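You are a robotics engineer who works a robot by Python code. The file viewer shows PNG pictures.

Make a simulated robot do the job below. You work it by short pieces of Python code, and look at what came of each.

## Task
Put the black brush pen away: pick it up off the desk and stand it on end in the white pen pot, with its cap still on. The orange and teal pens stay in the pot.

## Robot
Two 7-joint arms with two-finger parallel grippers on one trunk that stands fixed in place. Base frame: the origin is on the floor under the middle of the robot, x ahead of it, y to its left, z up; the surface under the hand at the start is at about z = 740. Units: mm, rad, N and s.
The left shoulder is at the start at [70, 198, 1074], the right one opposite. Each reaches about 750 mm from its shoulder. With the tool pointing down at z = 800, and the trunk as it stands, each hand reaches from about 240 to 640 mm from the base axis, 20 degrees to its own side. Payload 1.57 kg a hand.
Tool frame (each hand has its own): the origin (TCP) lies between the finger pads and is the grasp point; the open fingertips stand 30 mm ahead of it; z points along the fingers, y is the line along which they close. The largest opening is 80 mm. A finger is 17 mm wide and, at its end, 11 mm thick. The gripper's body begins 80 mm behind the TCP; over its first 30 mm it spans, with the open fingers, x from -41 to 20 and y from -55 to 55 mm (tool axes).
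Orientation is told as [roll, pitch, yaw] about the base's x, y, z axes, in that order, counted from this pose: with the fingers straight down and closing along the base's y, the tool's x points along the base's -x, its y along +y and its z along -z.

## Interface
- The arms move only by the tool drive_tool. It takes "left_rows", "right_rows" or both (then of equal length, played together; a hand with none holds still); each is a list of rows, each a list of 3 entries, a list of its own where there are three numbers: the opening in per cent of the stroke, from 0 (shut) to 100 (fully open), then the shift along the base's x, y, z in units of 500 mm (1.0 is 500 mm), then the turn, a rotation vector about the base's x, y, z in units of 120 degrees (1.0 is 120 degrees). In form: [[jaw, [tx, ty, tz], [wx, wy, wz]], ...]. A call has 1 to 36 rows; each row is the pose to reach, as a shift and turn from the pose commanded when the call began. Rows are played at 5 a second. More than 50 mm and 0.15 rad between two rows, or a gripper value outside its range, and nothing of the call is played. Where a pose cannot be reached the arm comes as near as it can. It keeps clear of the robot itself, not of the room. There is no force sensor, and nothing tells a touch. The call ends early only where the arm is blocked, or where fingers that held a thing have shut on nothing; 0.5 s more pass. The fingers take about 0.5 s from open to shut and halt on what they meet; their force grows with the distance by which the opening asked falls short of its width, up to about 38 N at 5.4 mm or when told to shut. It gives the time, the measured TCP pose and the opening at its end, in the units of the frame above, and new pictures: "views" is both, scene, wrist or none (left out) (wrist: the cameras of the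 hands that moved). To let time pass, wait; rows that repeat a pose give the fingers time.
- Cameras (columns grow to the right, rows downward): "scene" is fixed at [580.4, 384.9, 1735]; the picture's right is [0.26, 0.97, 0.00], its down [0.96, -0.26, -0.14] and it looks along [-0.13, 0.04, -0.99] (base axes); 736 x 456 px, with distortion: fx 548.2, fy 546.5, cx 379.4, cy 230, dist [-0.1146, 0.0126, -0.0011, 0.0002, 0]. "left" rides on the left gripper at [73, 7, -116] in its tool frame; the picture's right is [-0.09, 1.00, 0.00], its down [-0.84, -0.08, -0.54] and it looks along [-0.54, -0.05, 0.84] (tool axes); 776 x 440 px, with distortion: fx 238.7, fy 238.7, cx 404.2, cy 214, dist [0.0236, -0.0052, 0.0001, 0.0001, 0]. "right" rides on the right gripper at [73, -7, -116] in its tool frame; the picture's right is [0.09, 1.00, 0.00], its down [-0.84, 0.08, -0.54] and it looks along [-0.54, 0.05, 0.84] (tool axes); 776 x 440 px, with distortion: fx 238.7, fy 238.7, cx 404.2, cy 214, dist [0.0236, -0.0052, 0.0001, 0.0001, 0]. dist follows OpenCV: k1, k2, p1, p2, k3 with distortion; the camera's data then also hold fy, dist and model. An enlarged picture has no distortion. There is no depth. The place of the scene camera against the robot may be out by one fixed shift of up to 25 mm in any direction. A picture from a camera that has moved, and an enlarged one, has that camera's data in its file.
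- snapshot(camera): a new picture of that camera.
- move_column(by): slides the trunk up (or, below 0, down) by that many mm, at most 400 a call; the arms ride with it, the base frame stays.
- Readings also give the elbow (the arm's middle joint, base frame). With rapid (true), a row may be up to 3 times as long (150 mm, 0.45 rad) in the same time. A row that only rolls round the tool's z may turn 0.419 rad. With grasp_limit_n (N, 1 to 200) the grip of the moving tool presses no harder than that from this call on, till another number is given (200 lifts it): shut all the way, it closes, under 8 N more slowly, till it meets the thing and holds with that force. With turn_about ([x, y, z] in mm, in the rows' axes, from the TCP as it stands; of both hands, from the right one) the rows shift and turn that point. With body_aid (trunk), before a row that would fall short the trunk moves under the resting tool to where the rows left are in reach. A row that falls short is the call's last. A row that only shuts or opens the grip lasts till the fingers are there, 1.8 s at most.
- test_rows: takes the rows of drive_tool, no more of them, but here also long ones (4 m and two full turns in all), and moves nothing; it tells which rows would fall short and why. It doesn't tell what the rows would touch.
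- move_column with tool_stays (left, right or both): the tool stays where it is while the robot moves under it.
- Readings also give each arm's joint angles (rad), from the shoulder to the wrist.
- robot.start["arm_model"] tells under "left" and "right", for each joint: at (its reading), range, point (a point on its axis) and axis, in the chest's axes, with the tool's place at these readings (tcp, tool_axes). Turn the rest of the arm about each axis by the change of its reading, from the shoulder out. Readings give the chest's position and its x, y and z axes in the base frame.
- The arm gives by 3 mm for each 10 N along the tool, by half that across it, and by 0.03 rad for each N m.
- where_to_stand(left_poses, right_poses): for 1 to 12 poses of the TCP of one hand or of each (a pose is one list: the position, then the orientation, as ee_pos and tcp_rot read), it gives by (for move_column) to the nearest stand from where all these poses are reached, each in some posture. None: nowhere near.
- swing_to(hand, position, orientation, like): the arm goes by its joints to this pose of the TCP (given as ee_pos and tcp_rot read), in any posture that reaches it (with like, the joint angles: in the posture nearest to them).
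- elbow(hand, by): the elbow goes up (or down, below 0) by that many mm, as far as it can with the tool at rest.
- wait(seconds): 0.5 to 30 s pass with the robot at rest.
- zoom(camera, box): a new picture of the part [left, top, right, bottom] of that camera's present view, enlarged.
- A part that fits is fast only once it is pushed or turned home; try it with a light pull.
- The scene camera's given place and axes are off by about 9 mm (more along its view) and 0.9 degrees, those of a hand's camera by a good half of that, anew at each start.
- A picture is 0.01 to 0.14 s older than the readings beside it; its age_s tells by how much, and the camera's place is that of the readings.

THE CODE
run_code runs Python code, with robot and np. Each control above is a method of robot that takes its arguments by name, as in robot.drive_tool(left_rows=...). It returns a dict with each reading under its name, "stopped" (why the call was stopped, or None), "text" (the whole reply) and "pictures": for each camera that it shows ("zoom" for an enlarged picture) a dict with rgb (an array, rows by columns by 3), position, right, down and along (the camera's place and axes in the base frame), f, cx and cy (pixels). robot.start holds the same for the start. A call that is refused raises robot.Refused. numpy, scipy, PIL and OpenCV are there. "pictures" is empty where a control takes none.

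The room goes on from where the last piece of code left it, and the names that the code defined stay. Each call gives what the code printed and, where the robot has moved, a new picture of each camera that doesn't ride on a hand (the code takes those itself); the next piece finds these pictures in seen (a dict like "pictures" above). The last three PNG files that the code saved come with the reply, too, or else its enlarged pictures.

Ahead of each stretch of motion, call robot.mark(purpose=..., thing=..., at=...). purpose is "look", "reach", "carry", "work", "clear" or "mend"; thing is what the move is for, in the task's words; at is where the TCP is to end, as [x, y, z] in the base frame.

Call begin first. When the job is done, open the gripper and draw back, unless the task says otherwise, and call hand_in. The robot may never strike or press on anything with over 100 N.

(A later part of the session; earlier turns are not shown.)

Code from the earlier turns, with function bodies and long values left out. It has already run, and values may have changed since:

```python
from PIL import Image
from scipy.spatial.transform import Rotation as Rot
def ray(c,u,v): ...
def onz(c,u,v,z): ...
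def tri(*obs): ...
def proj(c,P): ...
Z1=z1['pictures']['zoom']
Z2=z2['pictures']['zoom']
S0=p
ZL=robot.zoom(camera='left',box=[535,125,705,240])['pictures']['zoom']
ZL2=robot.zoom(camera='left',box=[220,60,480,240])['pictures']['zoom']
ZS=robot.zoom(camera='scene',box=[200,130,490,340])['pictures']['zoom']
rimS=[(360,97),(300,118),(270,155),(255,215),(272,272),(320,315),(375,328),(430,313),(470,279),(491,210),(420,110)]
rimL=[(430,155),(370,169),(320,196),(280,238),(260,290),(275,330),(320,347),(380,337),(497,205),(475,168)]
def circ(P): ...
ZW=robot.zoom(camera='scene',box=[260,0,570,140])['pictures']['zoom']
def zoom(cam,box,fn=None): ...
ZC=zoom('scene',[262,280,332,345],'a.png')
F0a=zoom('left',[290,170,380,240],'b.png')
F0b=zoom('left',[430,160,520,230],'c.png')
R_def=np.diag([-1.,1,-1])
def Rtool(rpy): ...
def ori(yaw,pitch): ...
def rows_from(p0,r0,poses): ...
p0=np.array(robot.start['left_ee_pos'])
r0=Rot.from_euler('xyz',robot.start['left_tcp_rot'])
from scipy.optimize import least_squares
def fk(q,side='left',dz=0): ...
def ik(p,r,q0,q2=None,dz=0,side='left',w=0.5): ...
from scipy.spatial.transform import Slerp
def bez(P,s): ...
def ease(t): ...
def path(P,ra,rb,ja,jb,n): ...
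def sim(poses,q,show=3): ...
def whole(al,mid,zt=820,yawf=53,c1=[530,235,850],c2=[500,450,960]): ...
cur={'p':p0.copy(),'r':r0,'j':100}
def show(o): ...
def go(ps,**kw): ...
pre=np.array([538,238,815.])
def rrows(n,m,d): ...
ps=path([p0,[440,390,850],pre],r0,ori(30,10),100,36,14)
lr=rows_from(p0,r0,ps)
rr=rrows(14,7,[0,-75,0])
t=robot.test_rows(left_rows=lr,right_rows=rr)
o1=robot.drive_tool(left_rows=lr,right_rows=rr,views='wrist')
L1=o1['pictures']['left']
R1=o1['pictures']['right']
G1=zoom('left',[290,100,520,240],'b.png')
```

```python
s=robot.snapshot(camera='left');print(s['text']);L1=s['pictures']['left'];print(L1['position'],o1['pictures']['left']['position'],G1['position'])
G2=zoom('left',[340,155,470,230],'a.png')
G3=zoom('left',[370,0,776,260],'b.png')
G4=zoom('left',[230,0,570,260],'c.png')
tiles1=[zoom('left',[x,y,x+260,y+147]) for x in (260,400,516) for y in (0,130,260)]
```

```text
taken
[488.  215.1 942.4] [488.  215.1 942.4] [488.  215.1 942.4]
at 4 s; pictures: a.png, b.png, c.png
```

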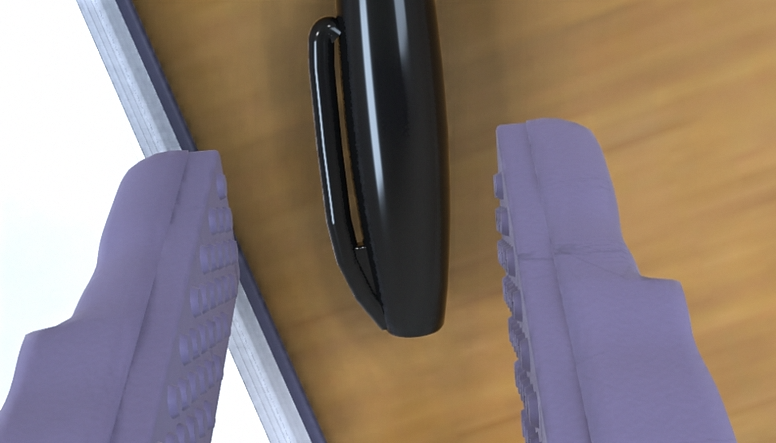

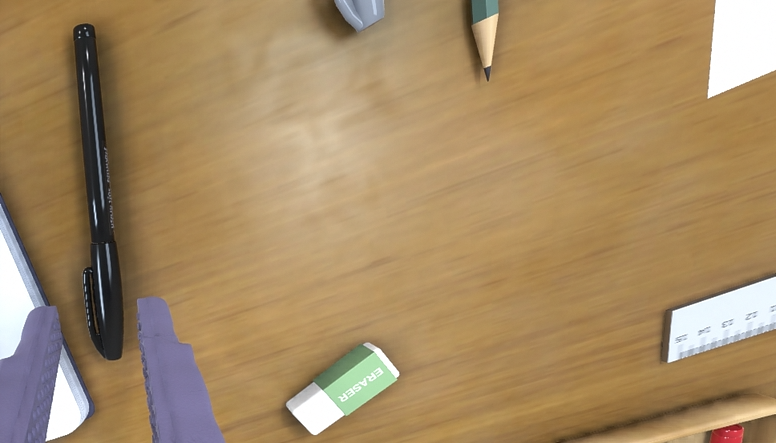

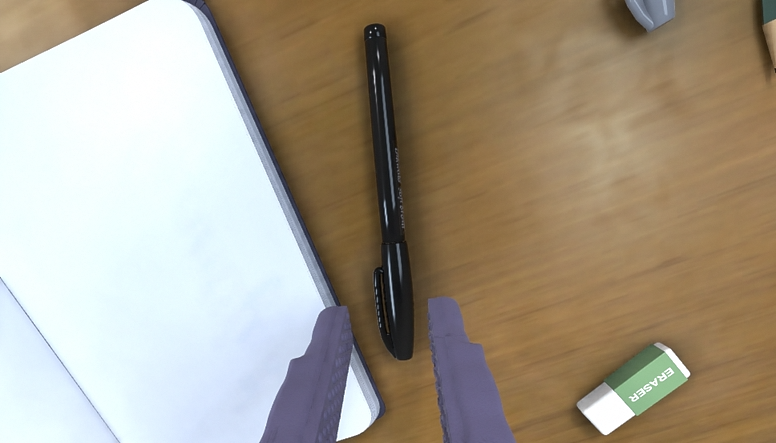

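```python
def pose_of(o): return np.array(o['left_ee_pos']),Rtool(o['left_tcp_rot'])
POS=[pose_of(robot.start),pose_of(o1)]
def adj_hand(c,k,x,n=np.zeros(6)):
    P,T=POS[k];d=dict(c);R=Rot.from_rotvec(T@x[3:6]).as_matrix();Rn=Rot.from_rotvec(n[3:]).as_matrix()
    d['position']=P+n[:3]+Rn@(c['position']+T@x[:3]-P)
    for a in ('right','down','along'): d[a]=Rn@R@c[a]
    return d
def adj_scene(c,x):
    d=dict(c);R=Rot.from_rotvec(x[3:6]).as_matrix();d['position']=c['position']+x[:3]
    for a in ('right','down','along'): d[a]=R@c[a]
    return d
pts={'pencil':([(ZS,'s',332,198),(ZL2,0,409,209),(G3,1,488,82)],3.5),
'paper':([(ZS,'s',421,135),(ZL2,0,535,143),(G3,1,708,98)],0.2),
'rul1':([(ZS,'s',514,191),(ZL2,0,633,239),(G3,1,671,310)],2),
'rul2':([(ZS,'s',545,207),(ZL2,0,664,263),(G3,1,667,362)],2),
'tail':([(Z1,'s',237,101),(F0a,0,47,76),(G4,1,374,26)],4.5),
'junction':([(ZC,'s',266,160),(G1,1,384,140)],8),
'captop':([(ZC,'s',417,315),(G2,1,415,331)],7),
'eras':([(ZS,'s',392,375),(F0a,0,670,347),(G4,1,577,405)],None),
'eras2':([(ZS,'s',417,377),(F0a,0,734,358),(G4,1,605,435)],None)}
fing=[(F0a,0,414,87,-1,80.2,1),(F0b,0,304,82,1,80.2,1),(G2,1,218,151,-1,29.9,1),(G2,1,497,125,1,29.9,1),(F0a,0,449,215,-1,80.2,-1),(G2,1,240,282,-1,29.9,-1)]
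for k,(ob,h) in pts.items():
    hh=[(c,u,v) for c,kk,u,v in ob if kk!='s']
    if len(hh)>1: print(k,tri(*hh))
def bundle(zprior=10):
    names=list(pts);nP=len(POS)
    def res(x):
        h,s,zd,dl,hw=x[:6],x[6:12],x[12],x[13],x[14];N=x[15:15+6*nP].reshape(-1,6);X=x[15+6*nP:].reshape(-1,3)
        r=[h[:3]/3,h[3:]/0.006,s[:3]/15,s[3:]/0.01,[(zd-740)/zprior,(dl-1)/1,(hw-8.5)/1],(N[:,:3]/0.6).ravel(),(N[:,3:]/0.002).ravel()]
        for nm,P in zip(names,X):
            ob,hh=pts[nm]
            for c,k,u,v in ob:
                cc=adj_scene(c,s) if k=='s' else adj_hand(c,k,h,N[k])
                r.append((proj(cc,P)-[u,v])/c['f']/(0.0008 if k=='s' else 0.002))
            if hh is not None: r.append([(P[2]-zd-hh)/(0.3+0.2*hh)])
        for c,k,u,v,sg,w,sx in fing:
            P,T=POS[k];r.append((proj(adj_hand(c,k,h),P+T@[sx*hw,sg*(w/2+dl),30])-[u,v])/c['f']/0.003)
        return np.concatenate(r)
    X0=[onz(pts[n][0][-1][0],*pts[n][0][-1][2:],745) for n in names]
    x0=np.r_[np.zeros(12),740,1,8.5,np.zeros(6*nP),np.ravel(X0)]
    s=least_squares(res,x0,x_scale='jac');sd=np.sqrt(np.diag(np.linalg.inv(s.jac.T@s.jac)))
    print('cost',s.cost,'hand',s.x[:6],'scene',s.x[6:12],'zd,dl,hw',s.x[12:15],sd[12:15]);X=dict(zip(names,s.x[15+6*nP:].reshape(-1,3)))
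    for n in names: print(n,X[n])
    return s.x,X
bx,X=bundle()
c=adj_hand(G1,1,bx[:6]);zd=bx[12]
P,T=POS[1];u=np.array([np.cos(.521),np.sin(.521),0]);v=np.array([-u[1],u[0],0])
for nm,a,z in (('junc',(384,140),8),('capend',(402,350),7),('capR',(419,250),6.5),('capL',(367,250),6.5),('clipL',(351,250),4),('clipstart',(352,185),4),('nb0',(175,0),1),('nb1',(235,140),1),('nb2',(284,250),1),('nb3',(362,425),1),('nbtop',(230,200),9)):
    q=onz(c,*a,zd+z);print(nm,q,((q-P)@u).round(1),((q-P)@v).round(1))
d=X['captop']-X['tail'];print(np.linalg.norm(d),np.degrees(np.arctan2(d[1],d[0])),(X['tail']-P)@u,(X['tail']-P)@v)
for z in (825,830,835,840):
    print(z,circ(np.array([onz(adj_scene(Z2,bx[6:12]),*a,z) for a in rimS])),circ(np.array([onz(adj_hand(ZL,0,bx[:6],bx[15:21]),*a,z) for a in rimL])))
```

```text
pencil (array([386.764, 337.266, 741.68 ]), [np.float64(0.2091990646055569), np.float64(0.20919906460549037)])
paper (array([352.334, 425.946, 738.676]), [np.float64(0.7786182241045863), np.float64(0.7786182241045518)])
rul1 (array([421.872, 489.592, 741.12 ]), [np.float64(0.7179530127572948), np.float64(0.7179530127571957)])
rul2 (array([441.832, 511.99 , 741.361]), [np.float64(0.6031553938014218), np.float64(0.6031553938015299)])
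tail (array([438.885, 180.964, 742.981]), [np.float64(1.023966515558667), np.float64(1.0239665155586704)])
eras (array([546.897, 347.611, 745.402]), [np.float64(2.5597855936350795), np.float64(2.559785593634916)])
eras2 (array([553.279, 368.643, 748.35 ]), [np.float64(0.5631103103021678), np.float64(0.5631103103021401)])
cost 15.721173902552257 hand [ 0.334  2.21  -0.651  0.001  0.005  0.002] scene [-14.874   7.846  -0.603  -0.003   0.006  -0.006] zd,dl,hw [738.573   0.671   8.251] [1.89  0.359 0.254]
pencil [384.765 338.637 741.838]
paper [350.252 427.214 738.759]
rul1 [419.971 491.201 740.499]
rul2 [440.138 513.487 740.689]
tail [436.253 181.433 742.634]
junction [507.783 222.752 747.097]
captop [557.163 251.004 746.8  ]
eras [544.269 348.638 743.614]
eras2 [551.394 369.409 748.178]
junc [507.635 222.602 746.573] -30.3 3.9
capend [557.369 250.861 745.573] 26.9 3.7
capR [529.66  242.899 745.073] -1.1 10.6
capL [535.486 230.311 745.073] -2.3 -3.3
clipL [537.92  226.553 742.573] -2.1 -7.7
clipstart [521.904 219.838 742.573] -19.3 -5.6
nb0 [499.682 162.751 739.573] -67.0 -44.0
nb1 [524.594 187.558 739.573] -33.1 -34.9
nb2 [546.426 209.974 739.573] -3.0 -26.3
nb3 [586.631 251.274 739.573] 52.4 -10.5
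nbtop [537.699 192.725 747.573] -19.1 -37.0
139.55894444964875 29.91578147984553 -112.74069981416473 3.7464190925260628
825 (array([456.473, 714.359]), np.float64(40.244784779059835), np.float64(0.4162688759383663)) (array([465.247, 719.547]), np.float64(41.06251070812089), np.float64(0.2636215747178659))
830 (array([457.072, 712.591]), np.float64(40.023512850230645), np.float64(0.4139801665416727)) (array([462.241, 714.957]), np.float64(40.42012269575701), np.float64(0.2594974396740318))
835 (array([457.672, 710.823]), np.float64(39.802240921388524), np.float64(0.41169145714497946)) (array([459.235, 710.368]), np.float64(39.77773468339537), np.float64(0.2553733046302059))
840 (array([458.272, 709.054]), np.float64(39.580968992574434), np.float64(0.40940274774827257)) (array([456.23 , 705.778]), np.float64(39.13534667104055), np.float64(0.25124916958635496))
at 4 s; pictures: none, as the robot has not moved
```

```python
gm=P-3.2*u+1.7*v;gm[2]=771
off=cur['p']-P
tz=ori(30,10).apply([0,0,-1])
robot.mark(purpose='reach',thing='black brush pen',at=gm.tolist())
o2=go(path([cur['p'],gm+off+[0,0,12]],cur['r'],ori(30,10),31,30,4),views='wrist')
print(gm)
POS.append(pose_of(o2));L2=o2['pictures']['left'];Image.fromarray(L2['rgb']).save('a.png')
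H1=zoom('left',[310,130,500,250],'b.png');H2=zoom('left',[370,0,776,290],'c.png')
```

```text
{'stopped': None, 'time': 5.1, 'left_ee_pos': [532.2, 236.4, 783.0], 'left_tcp_rot': [0.003, 0.181, 0.521], 'left_width': 25.1, 'left_joint angles': [1.236, -0.367, 1.101, 0.766, -1.075, -1.745, 0.201], 'left_elbow': [301.7, 129.8, 1005.2], 'chest position': [2.8, 1.3, 1073.0]}
[532.278 234.182 771.   ]
at 5 s; pictures: scene, a.png, b.png, c.png
```

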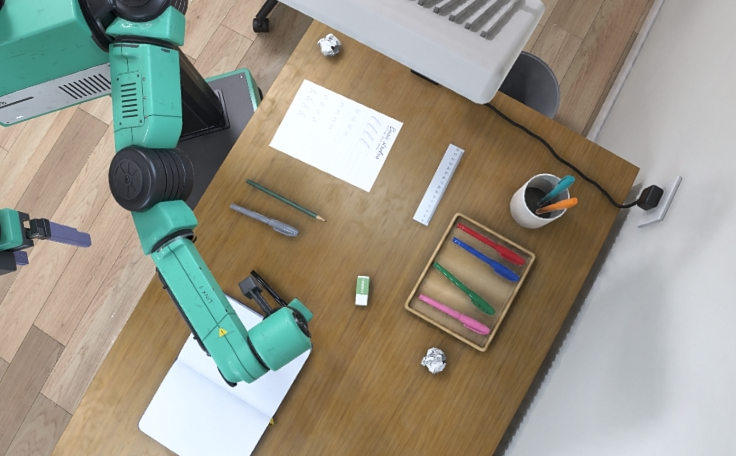

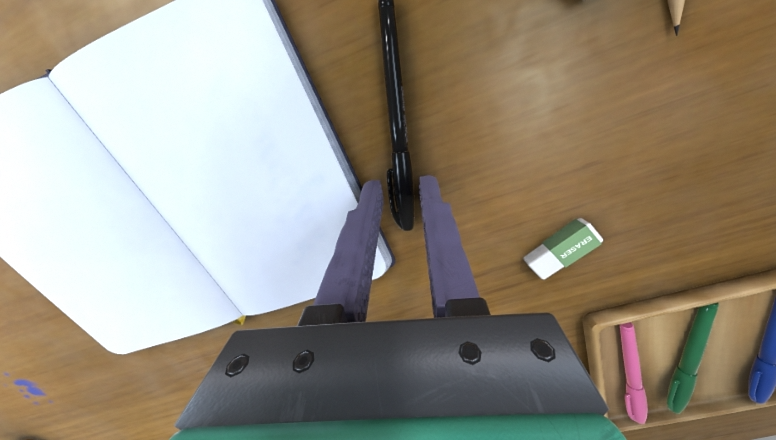

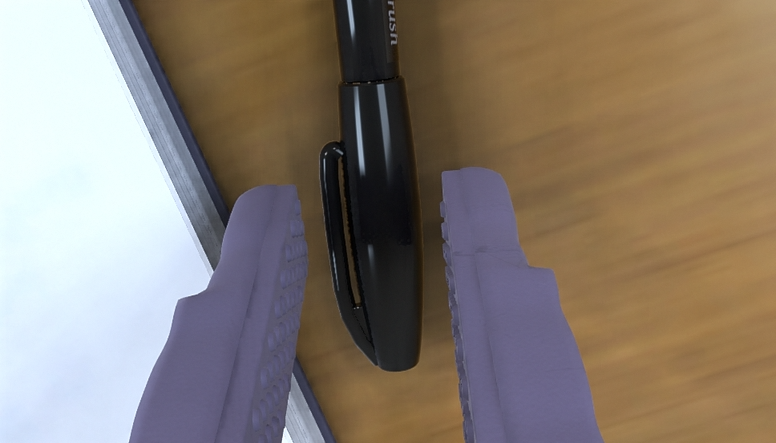

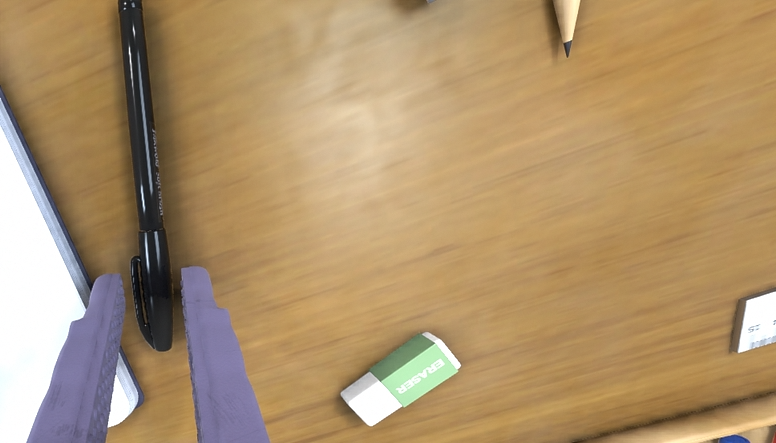

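```python
pts['pencil'][0].append((H2,2,567,57));pts['rul1'][0].append((H2,2,747,299));pts['rul2'][0].append((H2,2,737,353))
pts['junction'][0].append((H1,2,371,84));pts['captop'][0].append((H1,2,398,367));pts['eras'][0].append((H2,2,340,394));pts['eras2'][0].append((H2,2,369,427))
fing+= [(H1,2,295,184,-1,25.1,1),(H1,2,442,171,1,25.1,1)]
bx,X=bundle()
c=adj_hand(H1,2,bx[:6]);zd=bx[12];P2,T2=POS[2];print(bx[15:33].reshape(-1,6))
for nm,a,z in (('junc',(371,84),8),('capend',(398,367),7),('capR',(418,200),6.5),('clipL',(323,200),4),('nb0',(133,0),1),('nb1',(228,210),1),('nb3',(333,435),1)):
    q=onz(c,*a,zd+z);print(nm,q,((q-P2)@u).round(1),((q-P2)@v).round(1))
print(cur['p'],P2)
```

```text
cost 36.44242314371149 hand [ 1.063  2.524 -0.942  0.001  0.004  0.002] scene [-14.639   8.068  -0.14   -0.003   0.007  -0.006] zd,dl,hw [739.233   0.721   7.965] [1.706 0.295 0.242]
pencil [384.605 339.069 742.381]
paper [350.131 427.628 739.391]
rul1 [419.701 491.598 741.266]
rul2 [440.186 514.004 741.361]
tail [436.069 181.906 743.24 ]
junction [507.549 223.267 747.74 ]
captop [556.994 251.575 747.933]
eras [543.923 349.113 743.25 ]
eras2 [551.481 369.764 749.129]
[[-0.11  -0.14   0.001 -0.001  0.001 -0.001]
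 [ 0.538  0.484  0.085  0.001 -0.    -0.   ]
 [-0.405 -0.357 -0.083 -0.    -0.     0.001]]
junc [508.017 223.763 747.233] -27.3 1.1
capend [558.405 252.517 746.233] 30.8 0.9
capR [524.451 241.051 745.733] -4.4 7.9
clipL [532.871 224.444 743.233] -5.4 -10.7
nb0 [513.496 177.89  740.233] -45.3 -41.4
nb1 [543.662 207.97  740.233] -4.2 -30.4
nb3 [582.523 247.676 740.233] 49.3 -15.3
[534.378 237.882 781.7  ] [532.2 236.4 783. ]
at 5 s; pictures: none, as the robot has not moved
```

```python
g=cur['p']-1.3*v+[0,0,-11.7]
o3=go(path([cur['p'],g],cur['r'],cur['r'],30,30,3)+[(30,g,cur['r']),(0,g,cur['r'])],grasp_limit_n=15,views='wrist')
H3=zoom('left',[310,130,500,250],'b.png');Image.fromarray(o3['pictures']['left']['rgb']).save('a.png')
```

```text
{'stopped': None, 'time': 7.1, 'left_ee_pos': [534.0, 235.2, 771.9], 'left_tcp_rot': [0.001, 0.181, 0.521], 'left_width': 17.8, 'left_joint angles': [1.218, -0.356, 1.101, 0.744, -1.065, -1.717, 0.211], 'left_elbow': [304.1, 132.0, 1001.6], 'chest position': [2.8, 1.2, 1072.9]}
at 7 s; pictures: scene, b.png, a.png
```

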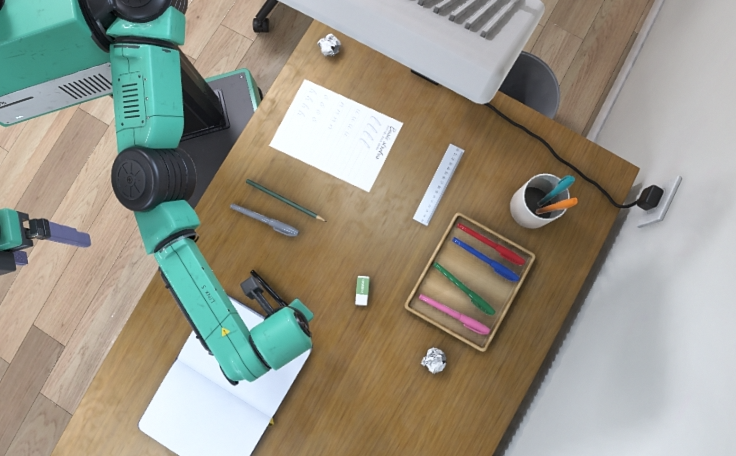

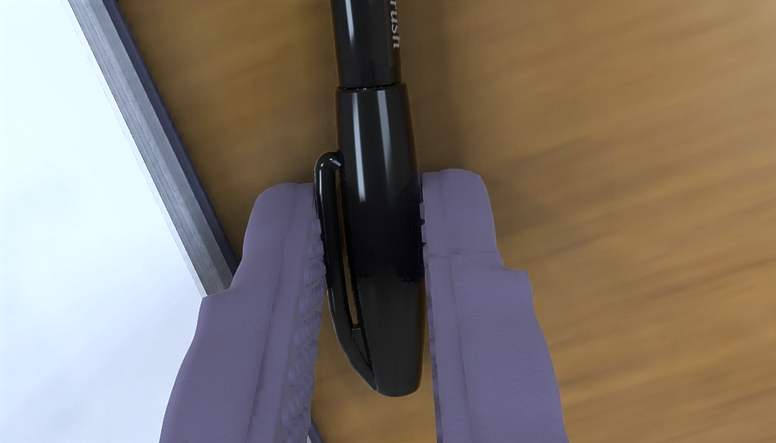

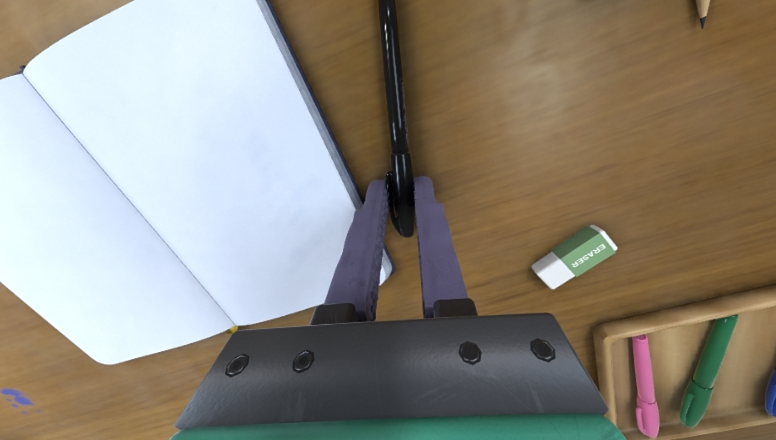

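```python
POS.append(pose_of(o3));P3,T3=POS[3]
tail_t=T3.T@(X['tail']+[0,0,0.5]-P3);top_t=T3.T@(X['captop']+[0.7,0.4,-1]-P3);ax_t=(top_t-tail_t)/np.linalg.norm(top_t-tail_t)
print(tail_t,top_t,ax_t)
cs=adj_scene(Z2,bx[6:12]);cl=adj_hand(ZL,0,bx[:6],bx[15:21])
for z in (833,835,837): print(z,circ(np.array([onz(cs,*a,z) for a in rimS])),circ(np.array([onz(cl,*a,z) for a in rimL])))
print('teal',onz(cs,332,251,747),tri((cs,505,122),(cl,598,275)));print('orange',onz(cs,324,288,747),tri((cs,518,234),(cl,521,369)))
fl=[(272,167),(300,165),(330,171),(355,186),(372,201),(393,240),(394,290),(386,315)]
for z in (740,745,750,760): print('floor',z,circ(np.array([onz(cs,*a,z) for a in fl])))
SS=adj_scene(S0,bx[6:12])
print('tray',[onz(SS,*a,760).round() for a in ((458,212),(537,255),(484,352),(404,307))])
zoom('scene',[505,165,585,235],'a.png');zoom('scene',[215,255,335,375],'b.png')
```

```text
[104.575   2.474  47.767] [-32.922   2.736  19.36 ] [-0.979  0.002 -0.202]
833 (array([457.314, 712.166]), np.float64(39.91823094618218), np.float64(0.4142113202670014)) (array([460.524, 713.158]), np.float64(40.12874881950121), np.float64(0.24317663634660033))
835 (array([457.555, 711.459]), np.float64(39.829706681404765), np.float64(0.4132927486841425)) (array([459.318, 711.32 ]), np.float64(39.87143466118218), np.float64(0.2416173355125083))
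837 (array([457.795, 710.751]), np.float64(39.74118241664234), np.float64(0.41237417710127494)) (array([458.112, 709.482]), np.float64(39.61412050285652), np.float64(0.24005803467845732))
teal [457.15  723.789 747.   ] (array([446.307, 746.263, 878.403]), [np.float64(0.6533747949970444), np.float64(0.653374794997085)])
orange [469.676 716.676 747.   ] (array([482.666, 738.568, 878.222]), [np.float64(0.8509150329804731), np.float64(0.8509150329805152)])
floor 740 (array([457.391, 711.675]), np.float64(37.83973300489558), np.float64(0.19858610598312842))
floor 745 (array([457.935, 710.074]), np.float64(37.64955676626843), np.float64(0.19758804506458216))
floor 750 (array([458.48 , 708.472]), np.float64(37.45938052763484), np.float64(0.19658998414607992))
floor 760 (array([459.569, 705.268]), np.float64(37.07902805038643), np.float64(0.19459386230901676))
tray [array([433., 572., 760.]), array([546., 688., 760.]), array([685., 546., 760.]), array([572., 432., 760.])]
at 7 s; pictures: a.png, b.png
```

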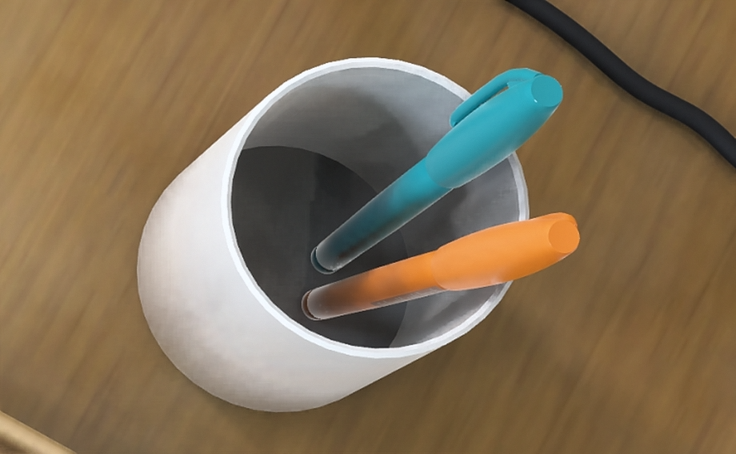

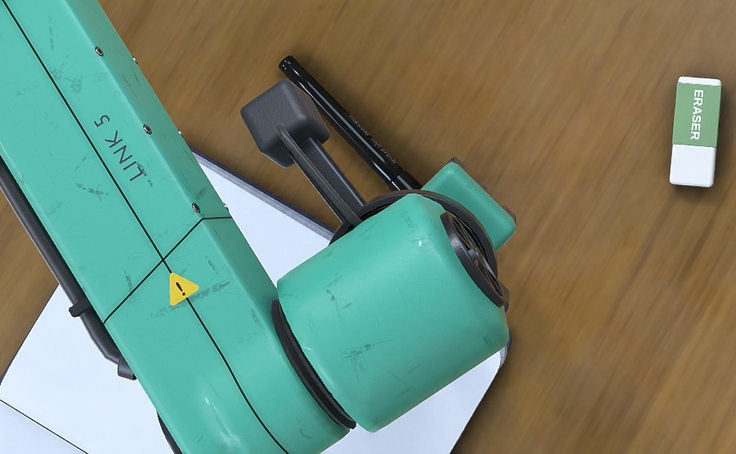

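```python
Image.fromarray(ZW['rgb'][100:170,130:240]).resize((770,490),Image.BICUBIC).save('a.png')
def ori_for(yaw,lean,ldir):
    r=ori(yaw,-79);a=r.as_matrix()@R_def@ax_t
    w=np.array([np.sin(np.radians(lean))*np.cos(np.radians(ldir)),np.sin(np.radians(lean))*np.sin(np.radians(ldir)),np.cos(np.radians(lean))])
    k=np.cross(a,w);return Rot.from_rotvec(k/np.linalg.norm(k)*np.arcsin(np.linalg.norm(k)))*r
def tcp_for(tail,r): return np.array(tail)-r.as_matrix()@R_def@tail_t
r_over=ori_for(57,3,-70);p_over=tcp_for([460,696,858],r_over)
r_in=ori_for(57,6,-70);p_in=tcp_for([461,695,744],r_in)
print(p_over,p_in)
n=24;sl=Slerp([0,1],Rot.concatenate([cur['r'],r_over]));carry=[]
ctrl=[cur['p'],cur['p']+[0,0,75],[500,400,900],p_over+[-10,-90,15],p_over]
for i in range(1,n+1):
    s=min(1,ease(i/n));t=np.clip((i-3)/(n-4),0,1);sr=0.5*(1-np.cos(np.pi*t))*0.6+0.4*t
    carry.append((0,bez(ctrl,s),sl(min(1,sr))))
pp=cur['p'];rp=cur['r']
for j,p_,r_ in carry:
    T=r_.as_matrix()@R_def;print(p_.round(),'tail',(p_+T@tail_t).round(),'wrist',(p_+T@[0,0,-210]).round(),round(np.linalg.norm(p_-pp)),round((r_*rp.inv()).magnitude(),3));pp=p_;rp=r_
print(robot.test_rows(left_rows=rows_from(cur['p'],cur['r'],carry+path([p_over,p_in],r_over,r_in,0,0,8)))['text'])
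_=sim(carry+path([p_over,p_in],r_over,r_in,0,0,8),np.array(o3['left_joint angles']),4)
```

```text
[450.3   667.559 968.999] [453.283 661.127 853.621]
[535. 237. 775.] tail [437. 183. 746.] wrist [567. 255. 981.] 5 0.0
[535. 238. 781.] tail [437. 185. 752.] wrist [566. 256. 988.] 6 0.0
[534. 241. 789.] tail [437. 187. 760.] wrist [566. 259. 996.] 8 0.0
[533. 245. 798.] tail [437. 192. 765.] wrist [ 559.  258. 1006.] 11 0.038
[531. 253. 809.] tail [437. 200. 771.] wrist [ 550.  259. 1018.] 13 0.05
[529. 264. 820.] tail [437. 212. 776.] wrist [ 538.  262. 1030.] 16 0.062
[525. 279. 833.] tail [436. 228. 782.] wrist [ 524.  266. 1043.] 20 0.072
[520. 299. 846.] tail [436. 249. 787.] wrist [ 508.  274. 1055.] 24 0.082
[515. 322. 861.] tail [435. 274. 793.] wrist [ 490.  284. 1066.] 28 0.09
[508. 349. 875.] tail [434. 304. 799.] wrist [ 471.  296. 1075.] 31 0.097
[501. 378. 889.] tail [433. 338. 805.] wrist [ 451.  311. 1082.] 34 0.103
[493. 410. 903.] tail [433. 375. 812.] wrist [ 430.  328. 1086.] 36 0.106
[485. 443. 917.] tail [432. 413. 819.] wrist [ 411.  346. 1088.] 36 0.108
[477. 476. 930.] tail [433. 453. 826.] wrist [ 393.  365. 1087.] 36 0.108
[470. 508. 941.] tail [434. 491. 833.] wrist [ 378.  384. 1083.] 35 0.106
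[464. 538. 950.] tail [436. 529. 839.] wrist [ 364.  402. 1076.] 32 0.103
[458. 565. 958.] tail [438. 563. 845.] wrist [ 354.  420. 1068.] 29 0.097
[454. 589. 964.] tail [441. 594. 849.] wrist [ 347.  436. 1058.] 25 0.09
[452. 610. 967.] tail [445. 622. 853.] wrist [ 342.  450. 1046.] 22 0.082
[450. 628. 970.] tail [449. 645. 856.] wrist [ 339.  462. 1035.] 18 0.072
[449. 642. 971.] tail [453. 664. 858.] wrist [ 338.  473. 1024.] 14 0.062
[449. 654. 970.] tail [456. 679. 858.] wrist [ 338.  481. 1014.] 11 0.05
[450. 662. 970.] tail [459. 690. 859.] wrist [ 339.  487. 1006.] 8 0.038
[450. 668. 969.] tail [460. 696. 858.] wrist [ 339.  493. 1005.] 6 0.0
every row is in reach
    [533. 245. 798.] [ 1.24 -0.38  1.08  0.82 -1.09 -1.75  0.18] 0.0 [ 302.  129. 1008.]
    [520. 299. 846.] [ 1.02 -0.4   0.68  1.25 -0.92 -1.82  0.1 ] 0.0 [283. 117. 968.]
    [493. 410. 903.] [ 0.91 -0.33  0.63  1.61 -0.93 -1.64 -0.09] 0.0 [274. 133. 943.]
    [464. 538. 950.] [ 0.83 -0.15  0.72  1.77 -0.74 -1.3  -0.2 ] 0.0 [268. 179. 921.]
    [450. 628. 970.] [ 0.75 -0.    0.84  1.7  -0.53 -0.9  -0.18] 0.0 [254. 219. 904.]
    [450. 668. 969.] [ 0.73  0.07  0.9   1.57 -0.47 -0.65 -0.15] 0.0 [248. 238. 901.]
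    [452. 664. 911.] [ 0.66  0.02  0.97  1.49 -0.48 -0.46 -0.13] 0.0 [235. 226. 886.]
    [453. 661. 854.] [ 0.64 -0.02  1.06  1.35 -0.51 -0.24 -0.13] 0.0 [229. 219. 880.]
at 7 s; pictures: scene, a.png
```

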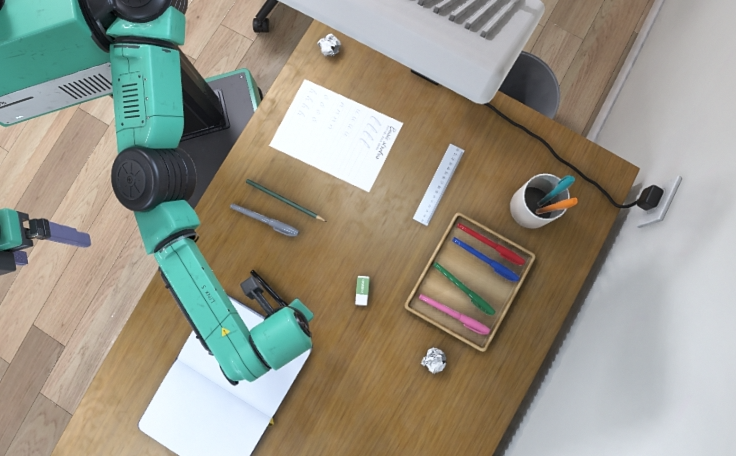

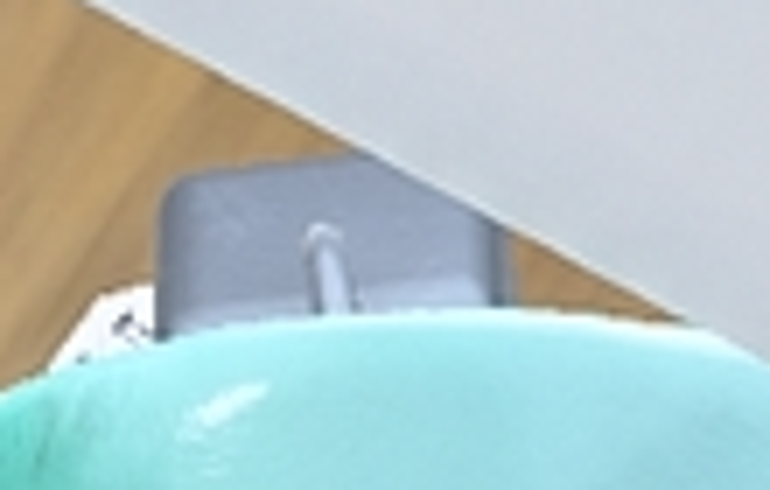

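```python
robot.mark(purpose='carry',thing='black brush pen',at=p_in.tolist())
o4=go(carry[:4],views='wrist')
H4=zoom('left',[310,130,500,250],'b.png');Image.fromarray(o4['pictures']['left']['rgb']).save('a.png')
```

```text
{'stopped': None, 'time': 8.4, 'left_ee_pos': [531.1, 243.5, 797.2], 'left_tcp_rot': [0.013, 0.139, 0.531], 'left_width': 18.4, 'left_joint angles': [1.229, -0.403, 1.073, 0.866, -1.091, -1.763, 0.164], 'left_elbow': [300.7, 122.9, 1003.6], 'chest position': [2.5, 1.0, 1072.9]}
at 9 s; pictures: scene, b.png, a.png
```

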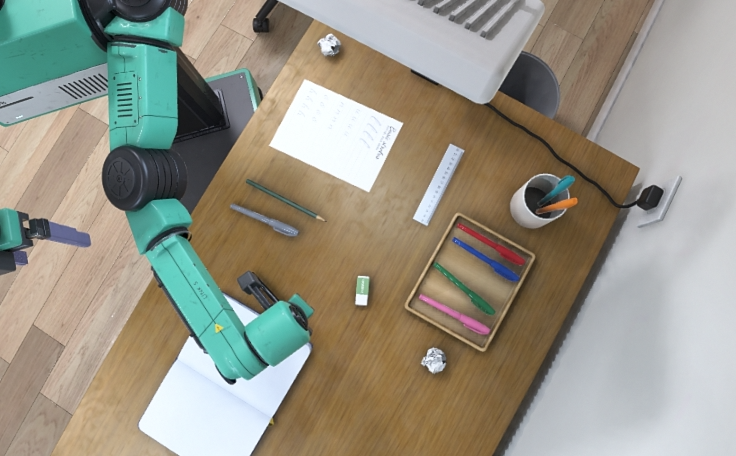

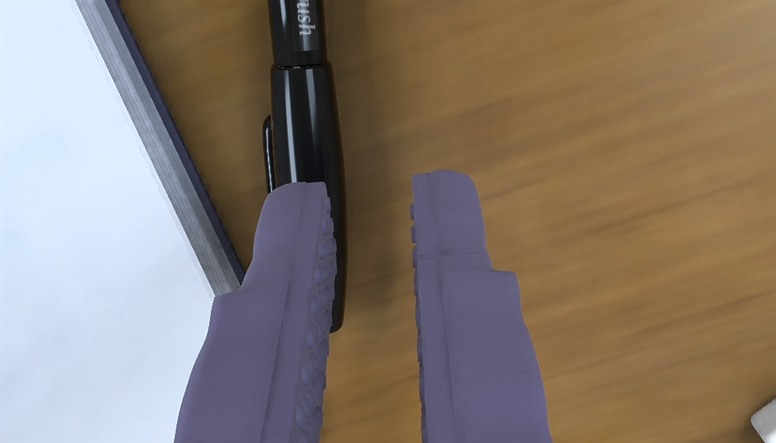

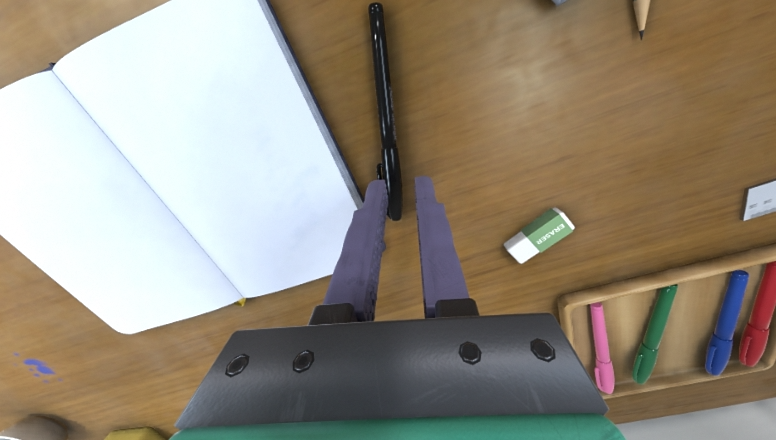

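```python
print(o3['text']);print(o4['text']);print(rows_from(g,ori(30,10),carry[:4]))
L5=robot.snapshot(camera='left')['pictures']['left'];Image.fromarray(L5['rgb']).save('a.png');print(L5['position'],H4['position'])
H5=zoom('left',[310,130,500,250],'b.png');H5b=zoom('left',[230,0,570,260],'c.png')
```

```text
time: 7.1
left_ee_pos: [534.0, 235.2, 771.9]
left_tcp_rot: [0.001, 0.181, 0.521]
left_width: 17.8
left_joint angles: [1.218, -0.356, 1.101, 0.744, -1.065, -1.717, 0.211]
left_elbow: [304.1, 132.0, 1001.6]
right_ee_pos: [380.4, 2.5, 1082.3]
right_tcp_rot: [-0.001, 0.001, -0.002]
right_width: 80.1
right_joint angles: [2.135, 0.328, -1.585, 1.337, -1.08, 1.847, -2.066]
right_elbow: [279.7, -250.8, 1203.1]
left joints allow a turn about the tool's z of: [3.316, -2.793]
trunk travel left (down, up): [-648.0, 292.0]
chest position: [2.8, 1.2, 1072.9]
chest axes: [[1.0, 0.0, -0.0032], [0.0, 1.0, -0.0002], [0.0032, 0.0002, 1.0]]
time: 8.4
left_ee_pos: [531.1, 243.5, 797.2]
left_tcp_rot: [0.013, 0.139, 0.531]
left_width: 18.4
left_joint angles: [1.229, -0.403, 1.073, 0.866, -1.091, -1.763, 0.164]
left_elbow: [300.7, 122.9, 1003.6]
right_ee_pos: [380.1, 2.2, 1082.4]
right_tcp_rot: [-0.001, 0.001, 0.0]
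right_width: 80.1
right_joint angles: [2.135, 0.328, -1.585, 1.337, -1.08, 1.847, -2.066]
right_elbow: [279.7, -250.8, 1203.1]
left joints allow a turn about the tool's z of: [3.142, 0.0]
trunk travel left (down, up): [-648.0, 292.0]
chest position: [2.5, 1.0, 1072.9]
chest axes: [[1.0, 0.0, -0.0029], [0.0, 1.0, 0.0001], [0.0029, -0.0001, 1.0]]
[[0.0, [-0.00010058643929437494, 0.00046586512731011, 0.009240399234915458], [0.0, 0.0, 0.0]], [0.0, [-0.0005686160450904936, 0.002611266481972109, 0.021847408508390117], [0.0, 0.0, 0.0]], [0.0, [-0.0017045310880994292, 0.007746720508086469, 0.03759533843131681], [0.0, 0.0, 0.0]], [0.0, [-0.003855647359416707, 0.01731494507611734, 0.05620693002368762], [0.012613613996603849, -0.012712548945750907, 0.003798312214208252]]]
[480.9 219.8 923.4] [480.7 219.7 923.4]
at 9 s; pictures: a.png, b.png, c.png
```

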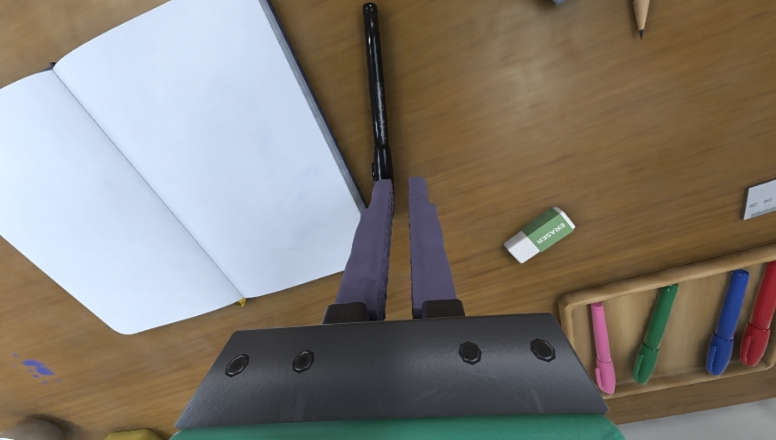

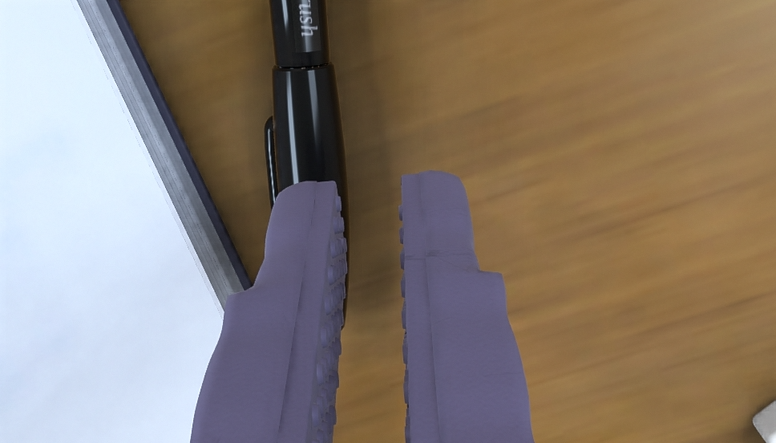

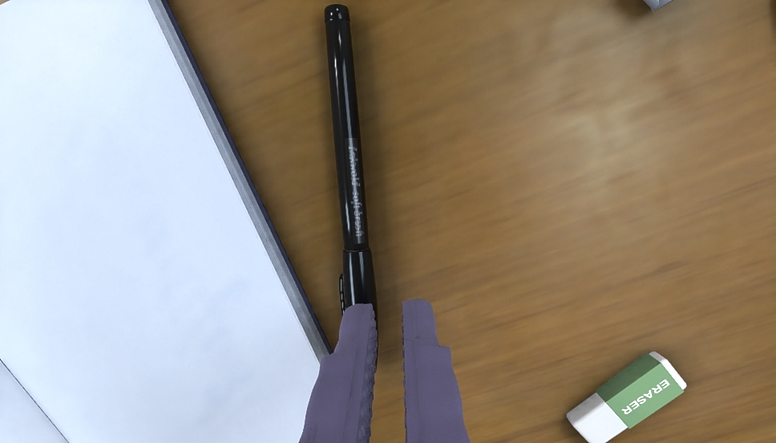

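```python
import time
POS.append(pose_of(o4))
ims=[]
for i in range(4):
    time.sleep(1.0)
    s=robot.snapshot(camera='left');q=s['pictures']['left'];ims.append(q['rgb'][0:260,330:470]);print(q['position'],q['age_s'])
ims=[o4['pictures']['left']['rgb'][0:260,330:470],L5['rgb'][0:260,330:470]]+ims
Image.fromarray(np.hstack(ims)).resize((1680,520),Image.BICUBIC).save('a.png')
H6=zoom('left',[310,130,500,250],'b.png');H6b=zoom('left',[230,0,570,260],'c.png')
c=adj_hand(H6b,4,bx[:6])
print([proj(c,X[k]) for k in ('tail','junction','captop')])
```

```text
[480.9 219.8 923.4] 0.123
[480.9 219.8 923.4] 0.123
[480.9 219.8 923.4] 0.123
[480.9 219.8 923.4] 0.123
[array([345.629,  -1.587]), array([371.243, 245.794]), array([383.875, 368.875])]
at 9 s; pictures: a.png, b.png, c.png
```

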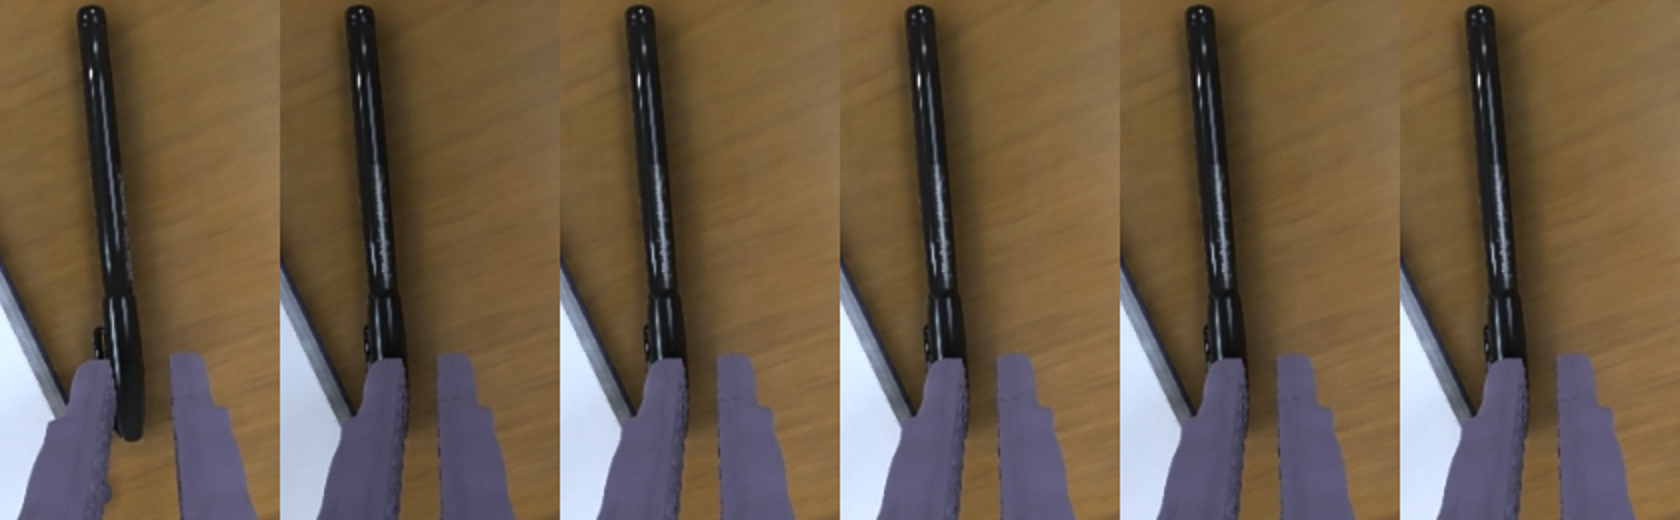

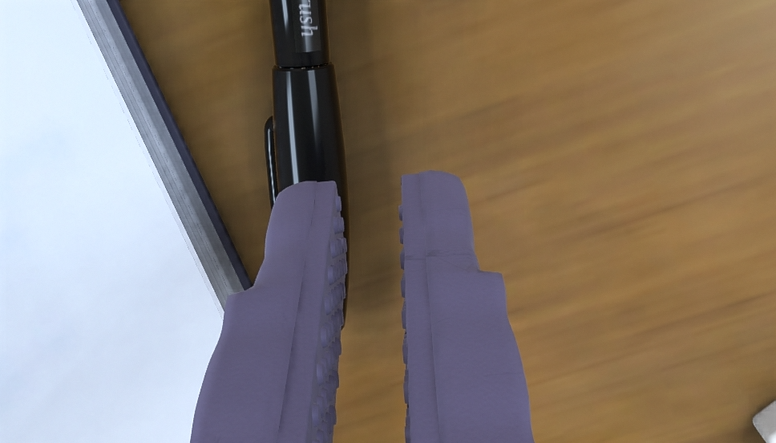

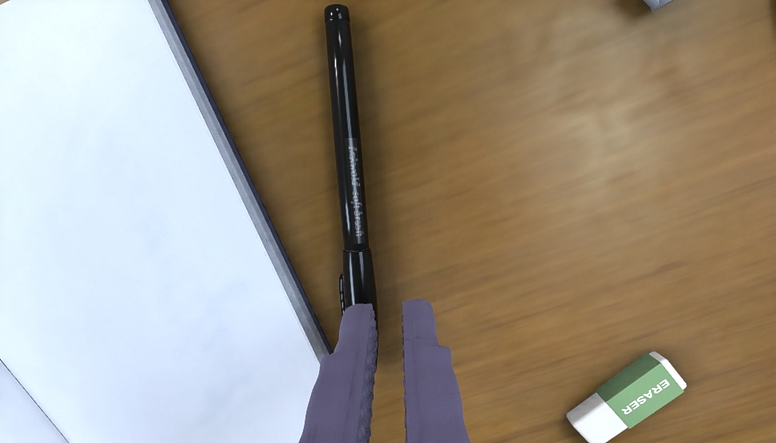

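```python
c=adj_hand(H6,4,bx[:6]);cb=adj_hand(H6b,4,bx[:6]);zd=bx[12]
print('check eraser',onz(cb,566,414,X['eras'][2]),X['eras'],onz(cb,594,446,X['eras2'][2]),X['eras2'],'pencil',onz(adj_hand(L5,4,bx[:6]),641,39,X['pencil'][2]),X['pencil'])
tl=onz(cb,336,7,zd+4.5);ju=onz(cb,357,250,zd+8);ju2=onz(c,302,67,zd+8);print(tl,ju,ju2,np.linalg.norm(ju-tl))
yaw=np.arctan2(*(ju-tl)[1::-1]);print(np.degrees(yaw))
u2=np.array([np.cos(yaw),np.sin(yaw),0]);v2=np.array([-u2[1],u2[0],0])
for nm,a,z in (('capR',(346,215),6.8),('capR0',(341,150),6.8),('capL0',(274,150),6.8),('clipL',(266,160),3),('clipL2',(270,200),3),('clipstart',(270,117),3),('nb0',(113,0),1),('nb1',(250,285),1),('nb2',(200,180),1)):
    q=onz(c,*a,zd+z);print(nm,q,((q-ju)@u2).round(1),((q-ju)@v2).round(1))
print(cur['p'],POS[4][0])
```

```text
check eraser [542.577 347.344 743.25 ] [543.923 349.113 743.25 ] [550.337 367.408 749.129] [551.481 369.764 749.129] pencil [385.018 337.779 742.381] [384.605 339.069 742.381]
[439.732 179.86  743.733] [511.732 218.52  747.233] [511.957 218.292 747.233] 81.79708765401284
28.233182962510188
capR [536.479 238.642 746.033] 31.3 6.0
capR0 [524.133 232.005 746.033] 17.3 6.0
capL0 [529.99  219.541 746.033] 16.6 -7.7
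clipL [533.784 218.779 742.233] 19.6 -10.2
clipL2 [541.574 222.837 742.233] 28.3 -10.3
clipstart [525.006 216.139 742.233] 10.6 -8.4
nb0 [517.226 179.216 740.233] -13.8 -37.2
nb1 [562.821 226.274 740.233] 48.7 -17.3
nb2 [544.518 207.521 740.233] 23.7 -25.2
[533.098 245.412 798.103] [531.1 243.5 797.2]
at 9 s; pictures: none, as the robot has not moved
```

```python
rg=ori(28.4,9.5)
gm2=ju+(15+4.2)*u2-1.2*v2;gm2[2]=770.4
off=np.array([1.6,1.6,-1.5])
robot.mark(purpose='mend',thing='black brush pen',at=gm2.tolist())
ps=path([cur['p'],gm2+off+[0,0,22],gm2+off+[0,0,12]],cur['r'],rg,28,28,6)
o5=go(ps,views='wrist',grasp_limit_n=200);print(gm2)
POS.append(pose_of(o5));H7=zoom('left',[310,130,500,250],'b.png');Image.fromarray(o5['pictures']['left']['rgb']).save('a.png')
```

```text
{'stopped': 'stopped in row 1 (left hand): the held thing left the tool; the commanded pose is now the measured one', 'time': 9.4, 'left_ee_pos': [531.6, 243.5, 797.7], 'left_tcp_rot': [0.007, 0.138, 0.532], 'left_width': 0.2, 'left_joint angles': [1.229, -0.407, 1.073, 0.874, -1.087, -1.763, 0.159], 'left_elbow': [298.4, 121.3, 1004.7], 'chest position': [2.7, 1.2, 1072.9]}
[529.216 226.545 770.4  ]
at 9 s; pictures: scene, b.png, a.png
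```

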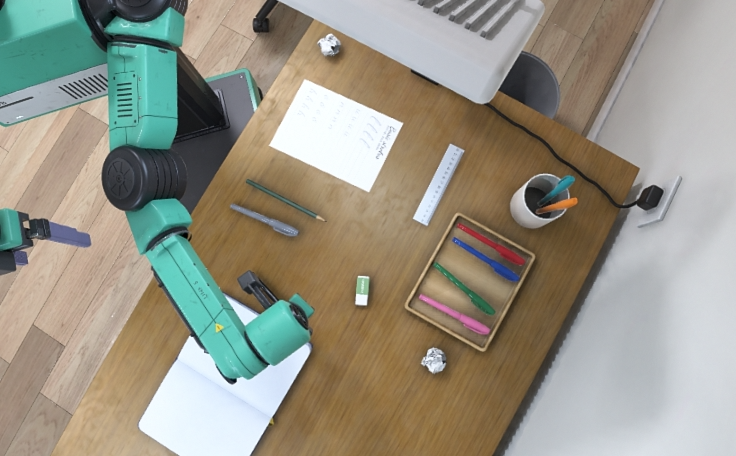

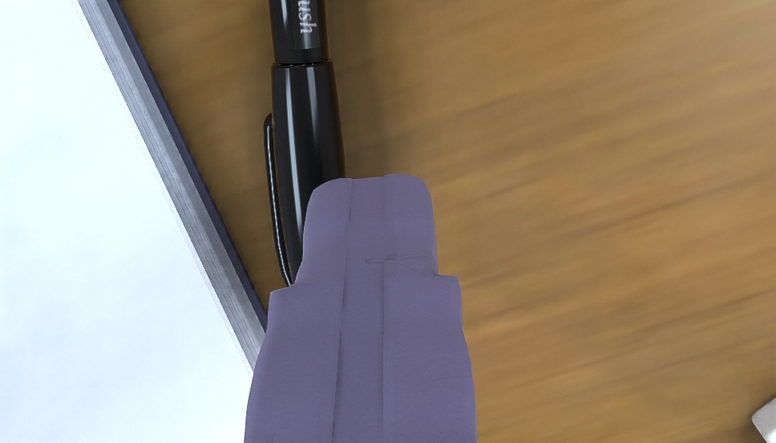

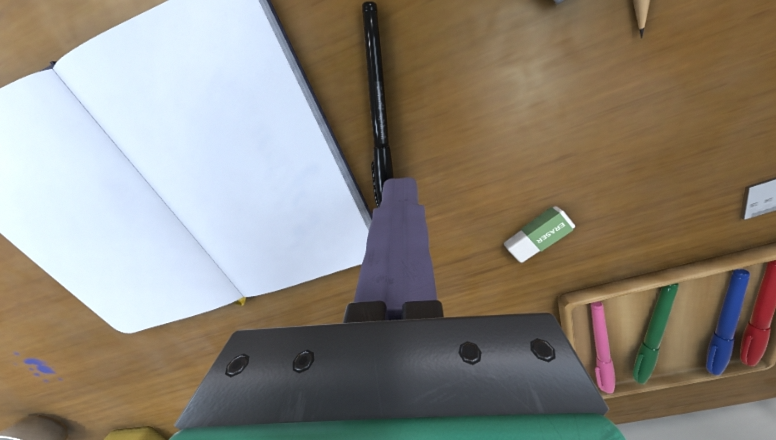

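```python
cur.update(p=np.array(o5['left_ee_pos']),r=Rot.from_euler('xyz',o5['left_tcp_rot']))
off=np.array([0.3,0.3,-1.0])
ps=path([cur['p'],gm2+off+[0,0,24],gm2+off+[0,0,13]],cur['r'],rg,28,28,6)
o6=go(ps,views='wrist');print(gm2)
POS.append(pose_of(o6));H8=zoom('left',[310,130,500,250],'b.png');Image.fromarray(o6['pictures']['left']['rgb']).save('a.png')
```

```text
{'stopped': None, 'time': 11.6, 'left_ee_pos': [528.4, 228.3, 783.9], 'left_tcp_rot': [-0.002, 0.168, 0.495], 'left_width': 21.9, 'left_joint angles': [1.011, -0.302, 0.571, 0.918, -0.599, -1.922, 0.274], 'left_elbow': [285.4, 139.4, 962.2], 'chest position': [3.1, -1.0, 1073.1]}
[529.216 226.545 770.4  ]
at 12 s; pictures: scene, b.png, a.png
```

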